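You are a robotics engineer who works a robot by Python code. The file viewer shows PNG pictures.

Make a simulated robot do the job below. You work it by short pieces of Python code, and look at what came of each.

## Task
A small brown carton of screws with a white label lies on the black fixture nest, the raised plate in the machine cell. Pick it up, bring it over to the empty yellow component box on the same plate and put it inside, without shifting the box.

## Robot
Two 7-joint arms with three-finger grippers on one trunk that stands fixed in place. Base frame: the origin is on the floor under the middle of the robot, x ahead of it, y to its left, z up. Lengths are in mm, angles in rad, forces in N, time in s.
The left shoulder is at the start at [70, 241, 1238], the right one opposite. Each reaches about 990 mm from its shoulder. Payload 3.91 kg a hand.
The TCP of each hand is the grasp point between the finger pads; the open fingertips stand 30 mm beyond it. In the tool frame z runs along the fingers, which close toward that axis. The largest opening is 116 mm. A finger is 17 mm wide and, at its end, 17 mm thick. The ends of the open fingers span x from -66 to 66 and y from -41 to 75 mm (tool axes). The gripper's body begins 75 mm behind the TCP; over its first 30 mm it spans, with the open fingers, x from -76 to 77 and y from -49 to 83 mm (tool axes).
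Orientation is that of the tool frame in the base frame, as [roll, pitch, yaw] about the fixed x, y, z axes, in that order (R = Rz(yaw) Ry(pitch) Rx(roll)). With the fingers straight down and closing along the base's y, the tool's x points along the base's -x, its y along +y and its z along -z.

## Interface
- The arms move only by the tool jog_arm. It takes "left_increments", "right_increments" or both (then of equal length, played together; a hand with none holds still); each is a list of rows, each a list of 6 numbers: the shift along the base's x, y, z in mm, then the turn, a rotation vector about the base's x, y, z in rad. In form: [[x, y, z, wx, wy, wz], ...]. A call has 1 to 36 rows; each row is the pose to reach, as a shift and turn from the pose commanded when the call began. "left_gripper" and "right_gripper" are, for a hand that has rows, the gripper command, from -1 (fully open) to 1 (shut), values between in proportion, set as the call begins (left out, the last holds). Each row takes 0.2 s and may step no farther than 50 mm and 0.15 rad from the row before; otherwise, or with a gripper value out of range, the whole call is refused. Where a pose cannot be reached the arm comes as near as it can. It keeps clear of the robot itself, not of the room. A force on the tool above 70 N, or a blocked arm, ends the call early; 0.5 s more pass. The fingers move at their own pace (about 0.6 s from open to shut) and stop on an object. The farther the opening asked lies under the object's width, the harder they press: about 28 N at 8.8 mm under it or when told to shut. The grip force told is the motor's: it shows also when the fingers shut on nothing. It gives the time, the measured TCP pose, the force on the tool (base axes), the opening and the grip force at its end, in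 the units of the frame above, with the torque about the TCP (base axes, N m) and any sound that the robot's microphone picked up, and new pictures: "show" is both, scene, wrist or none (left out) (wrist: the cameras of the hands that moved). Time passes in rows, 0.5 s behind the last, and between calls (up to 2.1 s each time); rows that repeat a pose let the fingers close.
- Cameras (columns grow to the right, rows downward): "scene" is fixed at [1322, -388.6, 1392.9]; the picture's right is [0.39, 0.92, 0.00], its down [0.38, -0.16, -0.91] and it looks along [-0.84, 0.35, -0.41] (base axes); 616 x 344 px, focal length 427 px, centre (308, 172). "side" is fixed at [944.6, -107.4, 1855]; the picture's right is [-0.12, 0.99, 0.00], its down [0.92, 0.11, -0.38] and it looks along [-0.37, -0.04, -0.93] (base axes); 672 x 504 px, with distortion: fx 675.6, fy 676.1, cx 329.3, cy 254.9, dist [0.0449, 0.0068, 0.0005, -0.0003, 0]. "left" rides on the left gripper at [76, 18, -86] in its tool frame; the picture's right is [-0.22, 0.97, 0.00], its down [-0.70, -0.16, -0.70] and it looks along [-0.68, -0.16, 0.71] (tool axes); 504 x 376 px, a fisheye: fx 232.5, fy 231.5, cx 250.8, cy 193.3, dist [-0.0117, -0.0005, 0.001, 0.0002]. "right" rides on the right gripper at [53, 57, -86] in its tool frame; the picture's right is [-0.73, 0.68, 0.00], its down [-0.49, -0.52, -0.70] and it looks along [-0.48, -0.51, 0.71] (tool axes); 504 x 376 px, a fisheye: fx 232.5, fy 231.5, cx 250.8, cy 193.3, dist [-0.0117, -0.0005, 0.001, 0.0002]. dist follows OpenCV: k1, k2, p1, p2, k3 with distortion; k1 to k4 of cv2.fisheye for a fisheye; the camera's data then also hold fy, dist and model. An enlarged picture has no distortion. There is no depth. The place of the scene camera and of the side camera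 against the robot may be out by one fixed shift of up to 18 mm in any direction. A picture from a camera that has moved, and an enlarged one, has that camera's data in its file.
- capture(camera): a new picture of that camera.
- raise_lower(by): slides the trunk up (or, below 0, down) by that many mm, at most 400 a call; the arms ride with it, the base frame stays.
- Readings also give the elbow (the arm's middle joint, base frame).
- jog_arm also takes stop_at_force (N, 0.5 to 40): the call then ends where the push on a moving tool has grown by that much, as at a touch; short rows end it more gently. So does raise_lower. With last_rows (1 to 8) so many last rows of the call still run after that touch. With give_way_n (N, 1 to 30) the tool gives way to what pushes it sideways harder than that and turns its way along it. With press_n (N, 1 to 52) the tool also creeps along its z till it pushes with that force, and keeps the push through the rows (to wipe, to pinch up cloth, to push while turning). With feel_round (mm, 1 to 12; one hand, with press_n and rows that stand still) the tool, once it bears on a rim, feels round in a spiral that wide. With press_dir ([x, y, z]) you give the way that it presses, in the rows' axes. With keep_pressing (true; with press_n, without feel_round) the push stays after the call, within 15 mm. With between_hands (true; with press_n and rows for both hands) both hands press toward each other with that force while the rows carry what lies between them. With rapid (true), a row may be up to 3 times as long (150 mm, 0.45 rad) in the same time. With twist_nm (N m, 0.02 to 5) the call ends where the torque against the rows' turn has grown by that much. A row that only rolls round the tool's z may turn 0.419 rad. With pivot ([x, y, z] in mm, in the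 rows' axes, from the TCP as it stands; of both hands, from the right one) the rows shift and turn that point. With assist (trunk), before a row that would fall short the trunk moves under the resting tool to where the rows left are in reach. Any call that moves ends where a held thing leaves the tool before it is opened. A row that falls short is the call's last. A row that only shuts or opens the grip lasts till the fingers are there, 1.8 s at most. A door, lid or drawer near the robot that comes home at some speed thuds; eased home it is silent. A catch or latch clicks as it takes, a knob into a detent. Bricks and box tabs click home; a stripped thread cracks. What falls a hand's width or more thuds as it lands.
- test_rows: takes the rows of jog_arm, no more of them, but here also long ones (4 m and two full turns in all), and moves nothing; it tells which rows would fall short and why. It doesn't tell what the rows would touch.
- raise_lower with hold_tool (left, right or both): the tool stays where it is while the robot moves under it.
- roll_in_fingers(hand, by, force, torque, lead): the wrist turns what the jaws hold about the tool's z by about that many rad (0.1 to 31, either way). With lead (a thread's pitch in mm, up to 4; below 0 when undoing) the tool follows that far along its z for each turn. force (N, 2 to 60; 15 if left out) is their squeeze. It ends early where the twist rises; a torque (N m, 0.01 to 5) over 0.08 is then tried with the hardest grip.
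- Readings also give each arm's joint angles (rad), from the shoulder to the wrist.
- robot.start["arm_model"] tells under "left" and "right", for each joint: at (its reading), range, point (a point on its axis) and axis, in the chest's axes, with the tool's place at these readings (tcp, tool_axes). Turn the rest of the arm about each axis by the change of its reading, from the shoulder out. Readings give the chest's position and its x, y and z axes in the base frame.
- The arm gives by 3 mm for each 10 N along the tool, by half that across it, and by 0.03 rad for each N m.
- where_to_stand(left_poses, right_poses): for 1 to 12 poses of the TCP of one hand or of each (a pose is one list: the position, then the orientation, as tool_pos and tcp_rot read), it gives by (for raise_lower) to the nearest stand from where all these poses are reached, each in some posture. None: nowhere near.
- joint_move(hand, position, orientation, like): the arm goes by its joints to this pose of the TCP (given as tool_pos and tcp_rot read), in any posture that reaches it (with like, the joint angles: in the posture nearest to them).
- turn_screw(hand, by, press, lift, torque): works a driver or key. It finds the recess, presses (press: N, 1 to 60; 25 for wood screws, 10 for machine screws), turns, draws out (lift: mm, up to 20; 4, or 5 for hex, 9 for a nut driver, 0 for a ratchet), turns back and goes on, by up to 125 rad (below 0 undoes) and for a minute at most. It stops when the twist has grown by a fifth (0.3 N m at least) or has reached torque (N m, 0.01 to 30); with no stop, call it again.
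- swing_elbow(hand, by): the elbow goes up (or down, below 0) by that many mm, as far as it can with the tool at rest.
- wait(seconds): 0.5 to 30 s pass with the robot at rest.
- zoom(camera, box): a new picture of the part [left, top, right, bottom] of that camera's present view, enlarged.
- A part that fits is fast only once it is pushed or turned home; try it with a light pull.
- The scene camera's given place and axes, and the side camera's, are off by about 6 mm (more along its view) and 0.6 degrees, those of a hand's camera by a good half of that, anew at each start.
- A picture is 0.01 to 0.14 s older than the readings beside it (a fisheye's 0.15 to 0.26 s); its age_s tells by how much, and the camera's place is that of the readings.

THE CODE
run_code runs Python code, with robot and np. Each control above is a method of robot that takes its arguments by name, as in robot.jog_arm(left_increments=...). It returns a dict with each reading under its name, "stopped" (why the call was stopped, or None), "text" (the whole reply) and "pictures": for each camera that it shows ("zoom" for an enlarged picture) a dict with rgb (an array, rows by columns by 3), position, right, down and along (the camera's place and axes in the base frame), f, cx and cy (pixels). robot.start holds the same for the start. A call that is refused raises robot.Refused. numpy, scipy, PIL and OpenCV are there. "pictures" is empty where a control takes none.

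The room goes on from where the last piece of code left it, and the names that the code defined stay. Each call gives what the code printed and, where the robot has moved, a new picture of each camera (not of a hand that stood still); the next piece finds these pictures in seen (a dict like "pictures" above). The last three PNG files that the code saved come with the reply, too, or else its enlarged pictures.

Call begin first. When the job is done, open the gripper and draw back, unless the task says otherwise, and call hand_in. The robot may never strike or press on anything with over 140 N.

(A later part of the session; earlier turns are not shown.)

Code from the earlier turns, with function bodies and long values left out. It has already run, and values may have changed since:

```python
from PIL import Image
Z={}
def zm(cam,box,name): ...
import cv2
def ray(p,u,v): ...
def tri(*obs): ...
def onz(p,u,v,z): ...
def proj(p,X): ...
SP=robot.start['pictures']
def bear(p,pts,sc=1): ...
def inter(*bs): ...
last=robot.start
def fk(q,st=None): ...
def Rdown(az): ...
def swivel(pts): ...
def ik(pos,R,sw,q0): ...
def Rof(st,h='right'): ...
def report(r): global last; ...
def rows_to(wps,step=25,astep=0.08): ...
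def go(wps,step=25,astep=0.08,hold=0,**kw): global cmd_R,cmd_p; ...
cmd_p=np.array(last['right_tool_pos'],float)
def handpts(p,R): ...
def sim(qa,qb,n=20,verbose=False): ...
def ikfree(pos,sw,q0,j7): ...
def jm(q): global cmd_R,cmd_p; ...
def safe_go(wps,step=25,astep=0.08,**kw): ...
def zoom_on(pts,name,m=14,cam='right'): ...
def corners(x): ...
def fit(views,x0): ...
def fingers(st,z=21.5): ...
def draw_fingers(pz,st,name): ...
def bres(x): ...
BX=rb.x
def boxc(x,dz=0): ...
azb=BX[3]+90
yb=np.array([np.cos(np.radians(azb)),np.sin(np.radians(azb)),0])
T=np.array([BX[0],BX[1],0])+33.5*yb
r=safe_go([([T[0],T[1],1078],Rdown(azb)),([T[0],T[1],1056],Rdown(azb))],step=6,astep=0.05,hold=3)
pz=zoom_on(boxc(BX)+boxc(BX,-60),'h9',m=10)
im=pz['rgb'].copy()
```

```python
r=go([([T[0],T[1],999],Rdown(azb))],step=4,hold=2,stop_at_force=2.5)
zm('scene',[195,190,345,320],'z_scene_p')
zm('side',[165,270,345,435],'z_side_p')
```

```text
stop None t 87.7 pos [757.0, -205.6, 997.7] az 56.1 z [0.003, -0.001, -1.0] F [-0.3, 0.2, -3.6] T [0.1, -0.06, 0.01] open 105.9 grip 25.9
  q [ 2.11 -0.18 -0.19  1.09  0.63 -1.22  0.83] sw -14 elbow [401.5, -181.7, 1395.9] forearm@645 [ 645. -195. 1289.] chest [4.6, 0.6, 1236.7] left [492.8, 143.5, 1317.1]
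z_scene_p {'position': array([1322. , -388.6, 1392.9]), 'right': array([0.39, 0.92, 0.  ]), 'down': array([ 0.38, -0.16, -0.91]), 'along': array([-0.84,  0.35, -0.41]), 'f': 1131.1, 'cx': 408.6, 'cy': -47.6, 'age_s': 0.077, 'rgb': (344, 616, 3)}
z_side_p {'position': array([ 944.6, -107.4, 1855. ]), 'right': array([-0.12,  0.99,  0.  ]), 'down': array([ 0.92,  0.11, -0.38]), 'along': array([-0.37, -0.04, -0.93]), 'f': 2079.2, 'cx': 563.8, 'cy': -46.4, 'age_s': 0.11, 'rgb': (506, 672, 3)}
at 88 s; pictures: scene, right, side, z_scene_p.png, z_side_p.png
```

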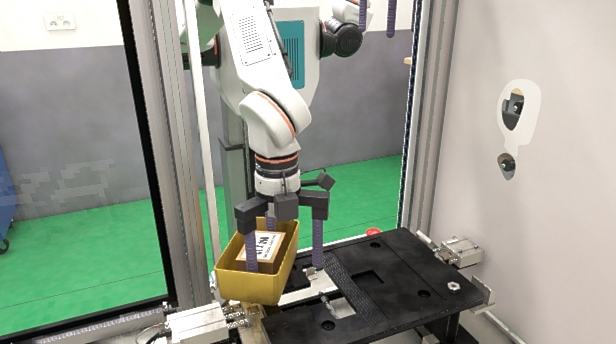

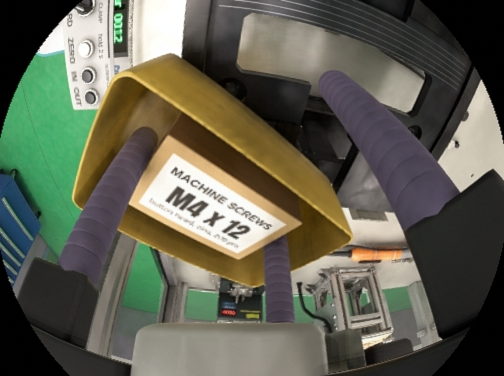

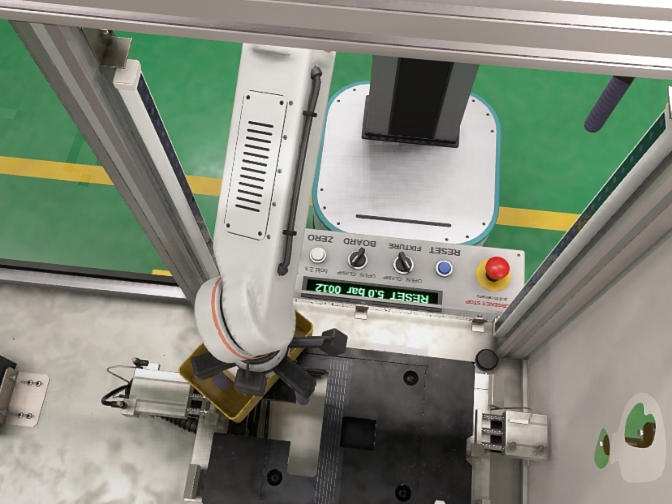

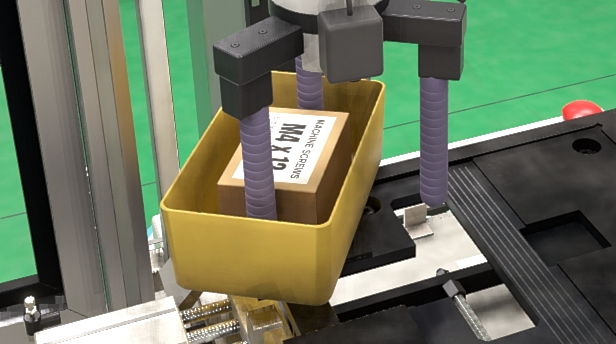

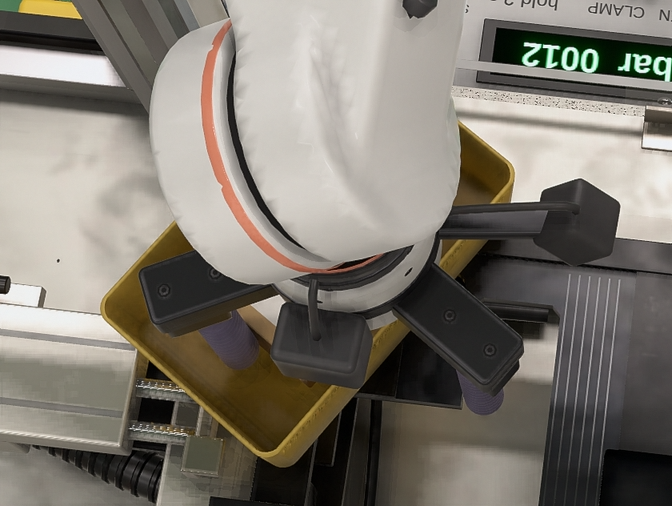

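```python
r=go([([T[0],T[1],976],Rdown(azb))],step=1.0,stop_at_force=2.5)
r=robot.wait(seconds=1);report(r)
zm('scene',[195,190,345,320],'z_scene_p')
```

```text
time: 93.3
left_tool_pos: [492.8, 143.8, 1317.0]
left_tcp_rot: [3.139, 0.001, -3.142]
left_ft_force: [-0.3, 0.8, -0.4]
left_wrist_torque: [0.01, 0.02, -0.02]
left_opening: 116.0
left_grasp_force: 0.1
left_joint angles: [2.972, 0.346, 0.545, 1.787, 0.115, -1.674, 1.098]
left_elbow: [157.4, 349.4, 1583.8]
right_tool_pos: [759.3, -205.5, 988.2]
right_tcp_rot: [-3.136, -0.001, 2.551]
right_ft_force: [0.5, 0.1, 0.0]
right_wrist_torque: [-0.03, 0.16, -0.04]
right_opening: 105.9
right_grasp_force: 25.9
right_joint angles: [2.086, -0.176, -0.188, 1.082, 0.625, -1.213, 0.834]
right_elbow: [403.2, -181.7, 1389.4]
right joints allow a turn about the tool's z of: [2.269, -4.538]
trunk travel left (down, up): [-775.0, 65.0]
chest position: [4.3, 0.8, 1236.7]
chest axes: [[1.0, 0.0, -0.0042], [0.0, 1.0, -0.0004], [0.0042, 0.0004, 1.0]]
stopped in row 13 (right hand): the force on the tool changed by as much as was asked; the commanded pose now lies on the row's line, as far along as the tool got
stop stopped in row 13 (right hand): the force on the tool changed by as much as was asked; the commanded pose now lies on the row's line, as far along as the tool got t 93.3 pos [759.3, -205.5, 988.2] az 56.2 z [-0.004, -0.004, -1.0] F [0.5, 0.1, 0.0] T [-0.03, 0.16, -0.04] open 105.9 grip 25.9
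  q [ 2.09 -0.18 -0.19  1.08  0.62 -1.21  0.83] sw -14 elbow [403.2, -181.7, 1389.4] forearm@645 [ 645. -193. 1281.] chest [4.3, 0.8, 1236.7] left [492.8, 143.8, 1317.0]
stop None t 94.3 pos [759.1, -205.5, 988.2] az 56.2 z [-0.004, -0.004, -1.0] F [-0.3, 0.9, 1.1] T [0.01, 0.14, 0.01] open 105.9 grip 26.6
  q [ 2.09 -0.18 -0.19  1.08  0.62 -1.21  0.83] sw -14 elbow [403.2, -181.7, 1389.4] forearm@645 [ 645. -194. 1282.] chest [4.3, 0.5, 1237.1] left [492.6, 143.7, 1317.1]
z_scene_p {'position': array([1322. , -388.6, 1392.9]), 'right': array([0.39, 0.92, 0.  ]), 'down': array([ 0.38, -0.16, -0.91]), 'along': array([-0.84,  0.35, -0.41]), 'f': 1131.1, 'cx': 408.6, 'cy': -47.6, 'age_s': 0.12, 'rgb': (344, 616, 3)}
at 94 s; pictures: scene, right, side, z_scene_p.png
```

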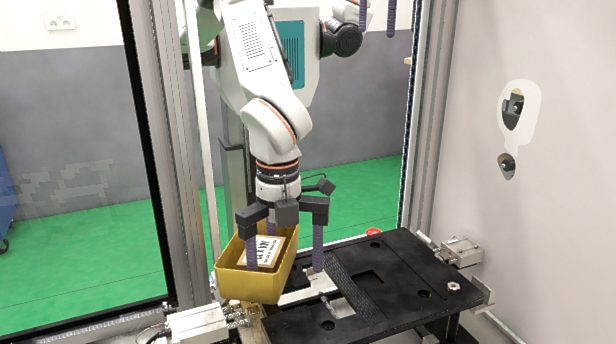

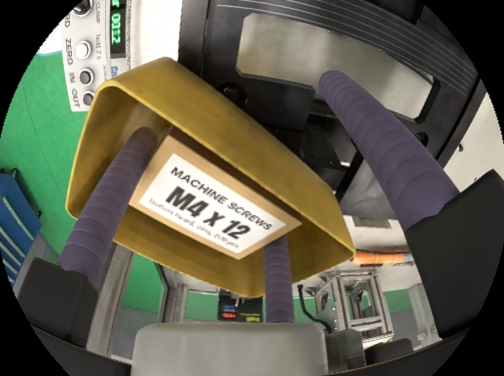

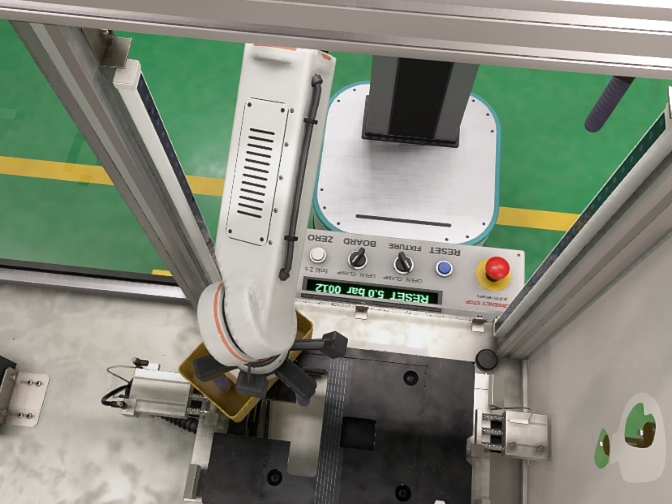

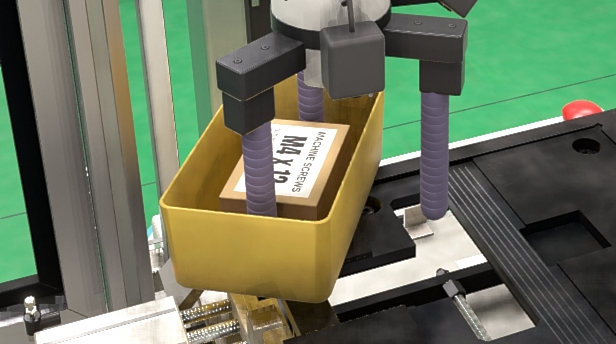

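```python
S0=SP['side']
for n,uv in {'front edge a':(312,344),'front edge b':(400,356),'right edge rear':(213,435),'right edge rear2':(203,495),'strip rear corner':(295,402),'strip rear':(264,398)}.items(): print(n,onz(S0,*uv,942))
for n,uv in {'front edge':(322,122),'front edge2':(480,92)}.items(): print('h1b',n,onz(Z['h1_b'],*uv,946))
for n,uv in {'front':(230,110),'front2':(232,10),'strip rear corner':(382,262),'strip':(397,175)}.items(): print('h4b',n,onz(Z['h4_b'],*uv,946))
print('carton centre',np.array(last['right_tool_pos'])-30.7*yb)
zm('scene',[200,255,330,344],'z_scene_u')
zm('side',[170,340,320,480],'z_side_u')
zm('left',[100,130,200,235],'z_left_u')
```

```text
front edge a [ 710.09 -158.91  942.  ]
front edge b [712.72 -36.74 942.  ]
right edge rear [ 845.82 -272.39  942.  ]
right edge rear2 [ 919.53 -271.31  942.  ]
strip rear corner [ 791.34 -171.49  942.  ]
strip rear [ 790.85 -213.46  942.  ]
h1b front edge [ 702.57 -157.31  946.  ]
h1b front edge2 [702.33 -85.39 946.  ]
h4b front [ 708.69 -152.13  946.  ]
h4b front2 [ 709.39 -121.94  946.  ]
h4b strip rear corner [ 793.22 -205.7   946.  ]
h4b strip [ 788.62 -164.09  946.  ]
carton centre [ 742.08 -231.05  988.2 ]
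z_scene_u {'position': array([1322. , -388.6, 1392.9]), 'right': array([0.39, 0.92, 0.  ]), 'down': array([ 0.38, -0.16, -0.91]), 'along': array([-0.84,  0.35, -0.41]), 'f': 1652.1, 'cx': 474.2, 'cy': -320.8, 'age_s': 0.057, 'rgb': (344, 616, 3)}
z_side_u {'position': array([ 944.6, -107.4, 1855. ]), 'right': array([-0.12,  0.99,  0.  ]), 'down': array([ 0.92,  0.11, -0.38]), 'along': array([-0.37, -0.04, -0.93]), 'f': 2458.2, 'cx': 641.4, 'cy': -308.4, 'age_s': 0.11, 'rgb': (506, 672, 3)}
z_left_u {'position': array([ 417.5,  160.7, 1404.1]), 'right': array([0.22, 0.97, 0.  ]), 'down': array([ 0.7 , -0.16,  0.7 ]), 'along': array([ 0.68, -0.16, -0.72]), 'f': 889.5, 'cx': 701.6, 'cy': 304.0, 'age_s': 0.223, 'rgb': (504, 504, 3)}
at 97 s; pictures: z_scene_u.png, z_side_u.png, z_left_u.png
```

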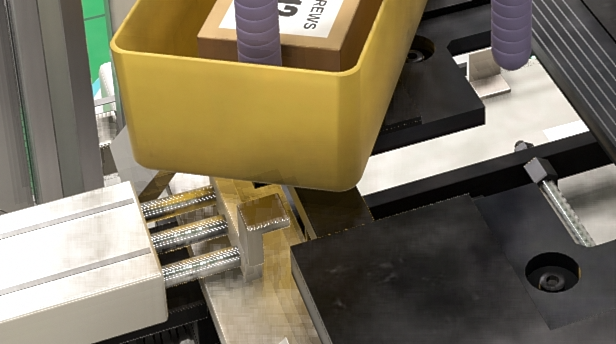

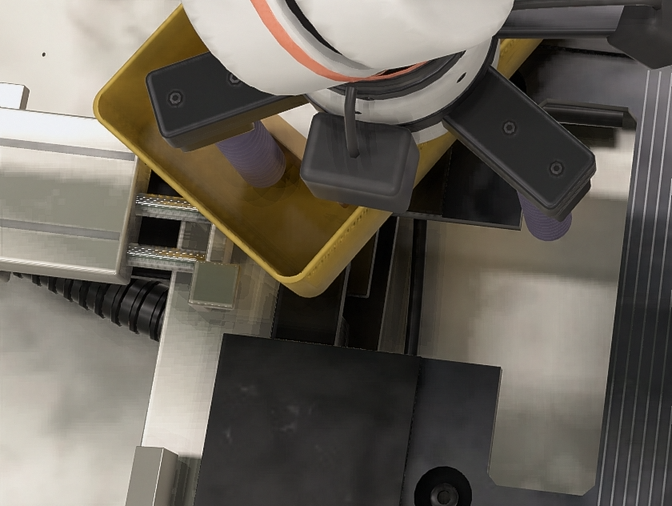

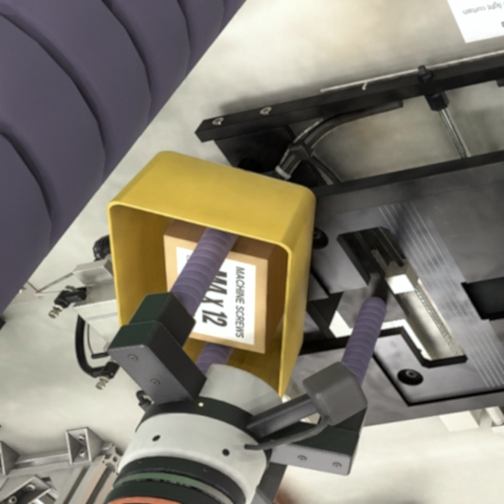

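```python
cmd_p=np.array(last['right_tool_pos'],float);cmd_R=Rof(last)
r=go([(cmd_p,None)],hold=3,right_gripper=-0.80)
r=go([(cmd_p,None)],hold=4,right_gripper=-0.97)
r=robot.wait(seconds=1);report(r)
zm('scene',[195,190,345,320],'z_scene_p')
zm('left',[100,130,200,235],'z_left_u')
```

```text
stop None t 100.1 pos [758.9, -205.6, 988.3] az 56.2 z [-0.002, -0.004, -1.0] F [1.2, 0.2, 0.3] T [0.1, 0.13, -0.05] open 106.6 grip 7.5
  q [ 2.09 -0.18 -0.19  1.09  0.62 -1.21  0.83] sw -14 elbow [405.0, -181.5, 1387.6] forearm@645 [ 645. -194. 1281.] chest [4.4, 0.5, 1237.1] left [492.6, 143.8, 1317.1]
stop None t 101.5 pos [758.9, -205.0, 988.0] az 56.1 z [0.004, -0.006, -1.0] F [0.1, -0.4, -0.6] T [-0.03, -0.01, 0.03] open 114.4 grip 0.1
  q [ 2.09 -0.18 -0.19  1.09  0.62 -1.19  0.83] sw -15 elbow [404.0, -179.4, 1390.6] forearm@645 [ 645. -192. 1281.] chest [4.3, 0.4, 1237.1] left [492.6, 143.7, 1317.1]
stop None t 102.5 pos [758.9, -205.0, 988.0] az 56.1 z [0.004, -0.006, -1.0] F [0.5, -0.2, 0.7] T [-0.01, -0.01, -0.02] open 114.4 grip 0.1
  q [ 2.09 -0.18 -0.19  1.09  0.62 -1.19  0.83] sw -15 elbow [404.0, -179.4, 1390.6] forearm@645 [ 645. -192. 1281.] chest [4.3, 0.4, 1237.1] left [492.6, 143.7, 1317.1]
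z_scene_p {'position': array([1322. , -388.6, 1392.9]), 'right': array([0.39, 0.92, 0.  ]), 'down': array([ 0.38, -0.16, -0.91]), 'along': array([-0.84,  0.35, -0.41]), 'f': 1131.1, 'cx': 408.6, 'cy': -47.6, 'age_s': 0.11, 'rgb': (344, 616, 3)}
z_left_u {'position': array([ 417.5,  160.7, 1404.1]), 'right': array([0.22, 0.97, 0.  ]), 'down': array([ 0.7 , -0.16,  0.7 ]), 'along': array([ 0.68, -0.16, -0.72]), 'f': 889.5, 'cx': 701.6, 'cy': 304.0, 'age_s': 0.217, 'rgb': (504, 504, 3)}
at 103 s; pictures: scene, right, side, z_scene_p.png, z_left_u.png
```

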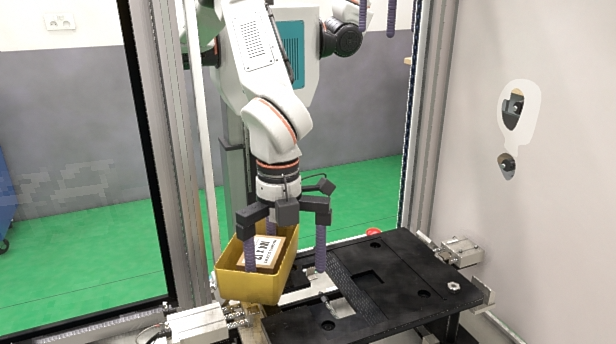

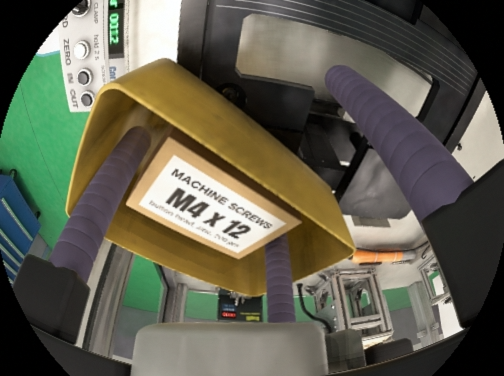

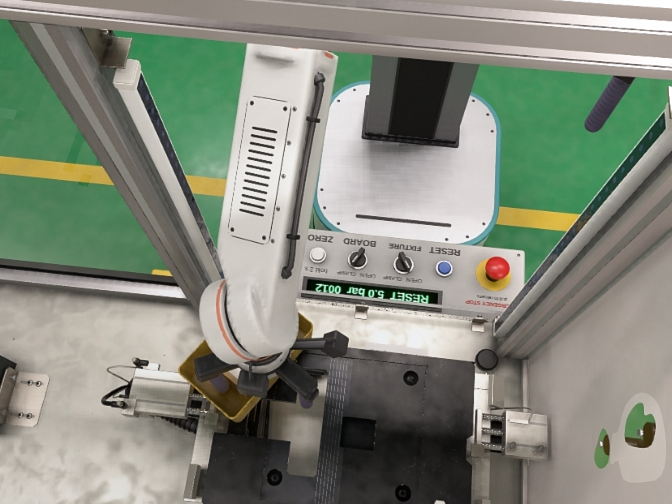

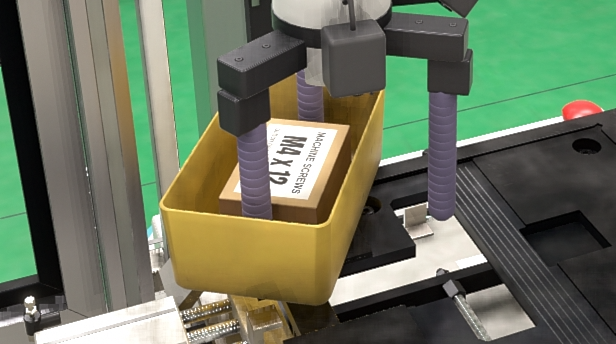

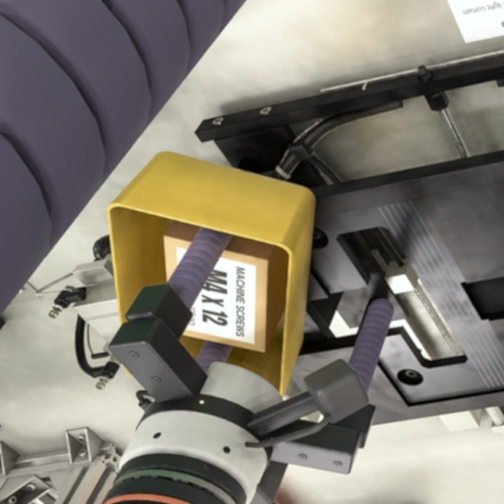

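```python
r=go([([cmd_p[0],cmd_p[1],1078],None)],step=4,hold=1,stop_at_force=4)
zm('scene',[195,190,345,320],'z_scene_p')
```

```text
stop None t 107.5 pos [757.8, -206.4, 1077.7] az 56.1 z [0.006, -0.005, -1.0] F [0.1, 0.6, 0.8] T [0.0, 0.01, 0.0] open 114.4 grip 0.1
  q [ 2.22 -0.17 -0.17  1.08  0.64 -1.36  0.9 ] sw -14 elbow [380.8, -183.7, 1432.6] forearm@645 [ 645. -195. 1352.] chest [4.1, 0.4, 1237.1] left [492.5, 143.6, 1317.1]
z_scene_p {'position': array([1322. , -388.6, 1392.9]), 'right': array([0.39, 0.92, 0.  ]), 'down': array([ 0.38, -0.16, -0.91]), 'along': array([-0.84,  0.35, -0.41]), 'f': 1131.1, 'cx': 408.6, 'cy': -47.6, 'age_s': 0.068, 'rgb': (344, 616, 3)}
at 108 s; pictures: scene, right, side, z_scene_p.png
```

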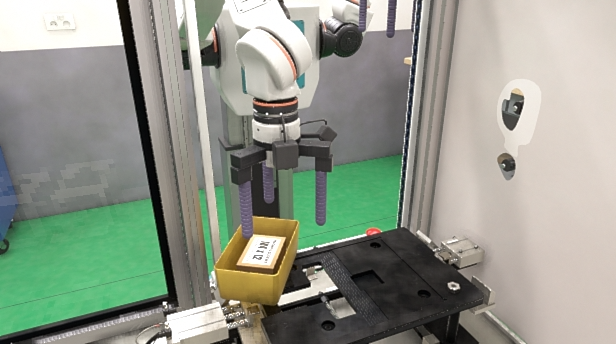

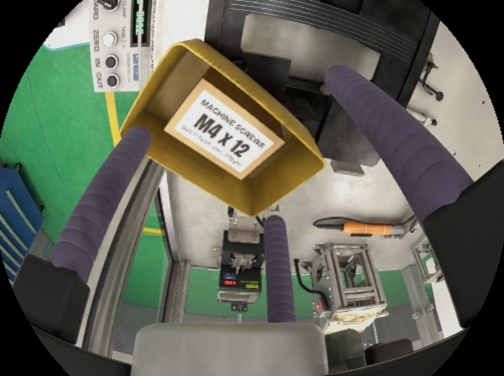

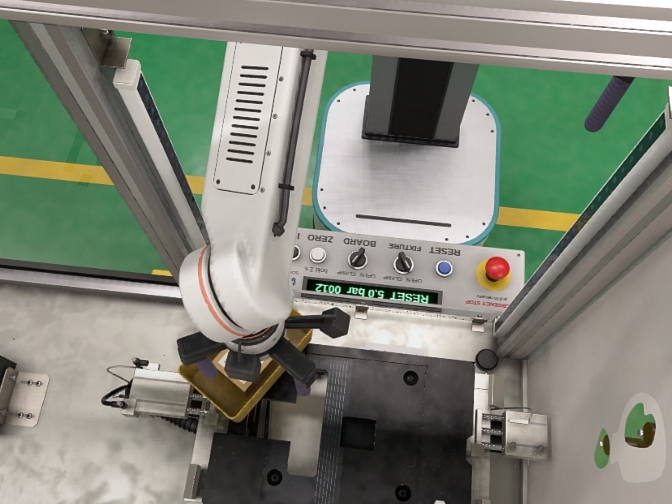

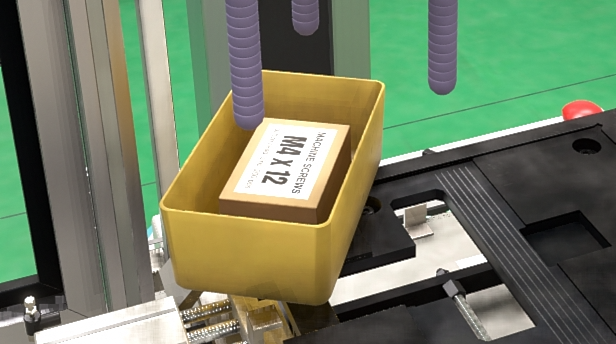

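```python
r=safe_go([([745,-110,1080],Rdown(95)),([640,-88,1085],Rdown(110))],step=12,hold=1,right_gripper=-1)
if r and not r['stopped']:
    r=safe_go([([480,-100,1085],Rdown(110))],step=15,hold=2)
r=robot.wait(seconds=2);report(r)
a=zm('side',[165,270,330,435],'e_side_b');b=zm('scene',[200,205,320,320],'e_scene_b')
def rim(p):
    h=cv2.cvtColor(p['rgb'],cv2.COLOR_RGB2HSV);m=((h[...,0]>17)&(h[...,0]<32)&(h[...,1]>120)&(h[...,2]>60)).astype(np.uint8)
    m=cv2.morphologyEx(m,cv2.MORPH_OPEN,np.ones((3,3)))
    c=max(cv2.findContours(m,cv2.RETR_EXTERNAL,cv2.CHAIN_APPROX_NONE)[0],key=cv2.contourArea);return np.round(np.hstack([np.ravel(t) for t in cv2.minAreaRect(c)]),1)
print('side',rim(Z['z_side_b']),rim(a));print('scene',rim(Z['z_scene_b']),rim(b))
zm('side',[250,210,540,330],'e_panel')
```

```text
stop None t 111.7 pos [639.3, -87.5, 1084.0] az 110.0 z [0.005, 0.004, -1.0] F [0.4, -0.8, 0.0] T [0.01, -0.03, 0.02] open 114.4 grip 0.1
  q [ 2.52 -0.21  0.16  1.55  0.39 -1.1   0.15] sw -4 elbow [307.1, -159.5, 1516.0] forearm@645 [ 645.  -85. 1302.] chest [3.8, 0.7, 1236.9] left [492.9, 144.0, 1317.0]
stop None t 114.5 pos [480.2, -101.0, 1085.5] az 110.0 z [0.002, 0.003, -1.0] F [0.7, 0.2, 0.6] T [-0.03, 0.02, 0.0] open 114.4 grip 0.0
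  q [ 2.86 -0.14  0.29  2.1   0.3  -0.85  0.14] sw -3 elbow [199.1, -179.7, 1579.3] forearm@645 [ 645.  -54. 1116.] chest [3.8, -0.3, 1236.0] left [493.3, 144.0, 1316.8]
stop None t 116.5 pos [480.0, -99.8, 1085.1] az 110.0 z [0.004, 0.004, -1.0] F [0.0, 0.5, 0.5] T [0.02, 0.03, 0.0] open 114.4 grip 0.0
  q [ 2.86 -0.14  0.29  2.1   0.3  -0.84  0.14] sw -3 elbow [201.7, -180.7, 1582.4] forearm@645 [ 645.  -54. 1114.] chest [3.4, -0.3, 1236.0] left [492.6, 144.0, 1317.1]
e_side_b {'position': array([ 944.6, -107.4, 1855. ]), 'right': array([-0.12,  0.99,  0.  ]), 'down': array([ 0.92,  0.11, -0.38]), 'along': array([-0.37, -0.04, -0.93]), 'f': 2079.2, 'cx': 586.9, 'cy': -46.4, 'age_s': 0.111, 'rgb': (506, 672, 3)}
e_scene_b {'position': array([1322. , -388.6, 1392.9]), 'right': array([0.39, 0.92, 0.  ]), 'down': array([ 0.38, -0.16, -0.91]), 'along': array([-0.84,  0.35, -0.41]), 'f': 1278.6, 'cx': 451.6, 'cy': -98.7, 'age_s': 0.109, 'rgb': (344, 616, 3)}
side [332.6 256.2 250.1 406.8  42.2] [331.8 255.3 249.7 407.1  42.4]
scene [292.  172.  216.5 321.3  21. ] [292.3 171.1 215.8 321.6  21.8]
e_panel {'position': array([ 944.6, -107.4, 1855. ]), 'right': array([-0.12,  0.99,  0.  ]), 'down': array([ 0.92,  0.11, -0.38]), 'along': array([-0.37, -0.04, -0.93]), 'f': 1570.6, 'cx': 184.1, 'cy': 217.7, 'age_s': 0.111, 'rgb': (506, 672, 3)}
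at 116 s; pictures: scene, right, side, e_side_b.png, e_scene_b.png, e_panel.png
```

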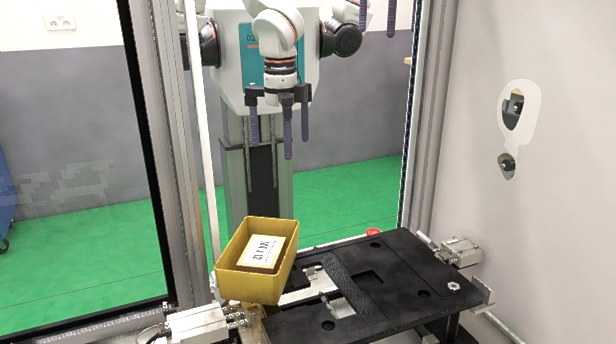

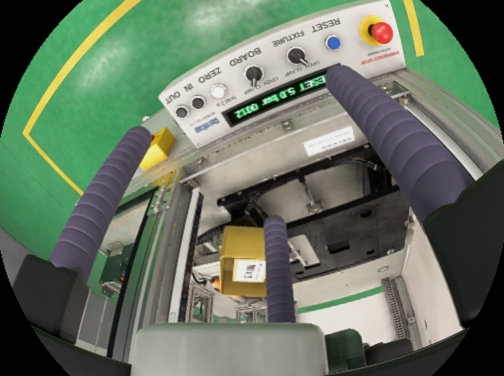

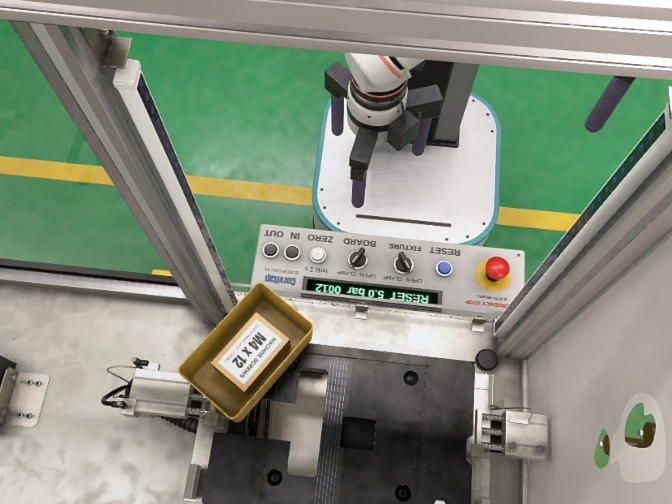

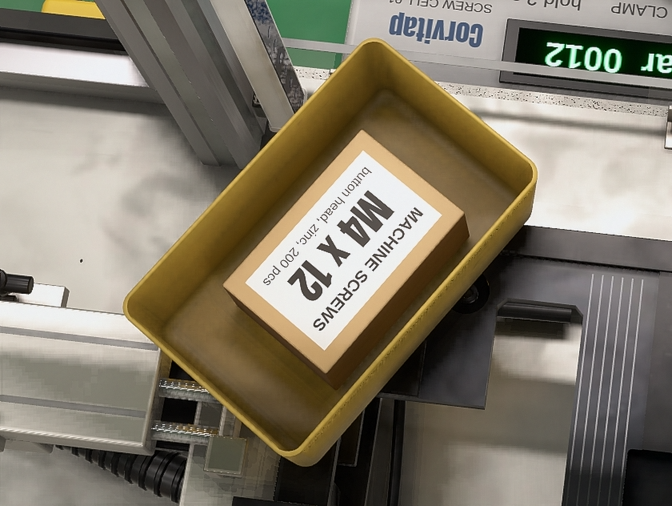

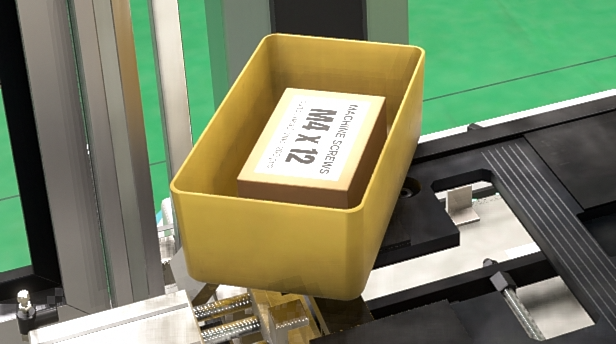

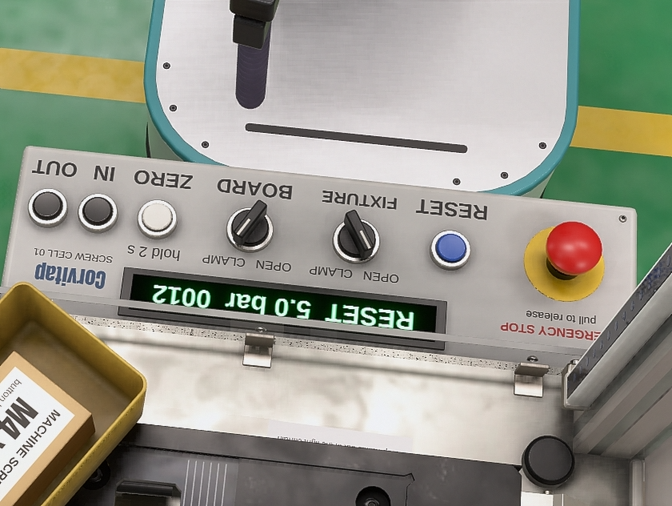

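```python
p=zm('right',[295,125,370,170],'lab');Image.fromarray(p['rgb']).rotate(180).save('lab.png')
```

```text
lab {'position': array([ 410.2,  -64.9, 1171.8]), 'right': array([0.46, 0.89, 0.  ]), 'down': array([ 0.63, -0.33,  0.7 ]), 'along': array([ 0.62, -0.32, -0.71]), 'f': 1285.0, 'cx': -248.2, 'cy': 533.9, 'age_s': 0.237, 'rgb': (504, 504, 3)}
at 116 s; pictures: lab.png
```

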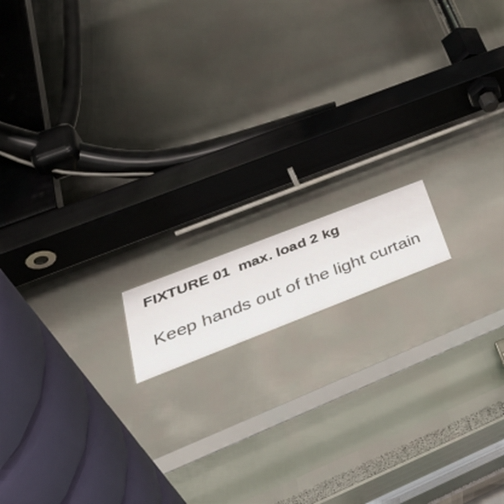

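Request:
hand_in()

```text
Handed in.
```

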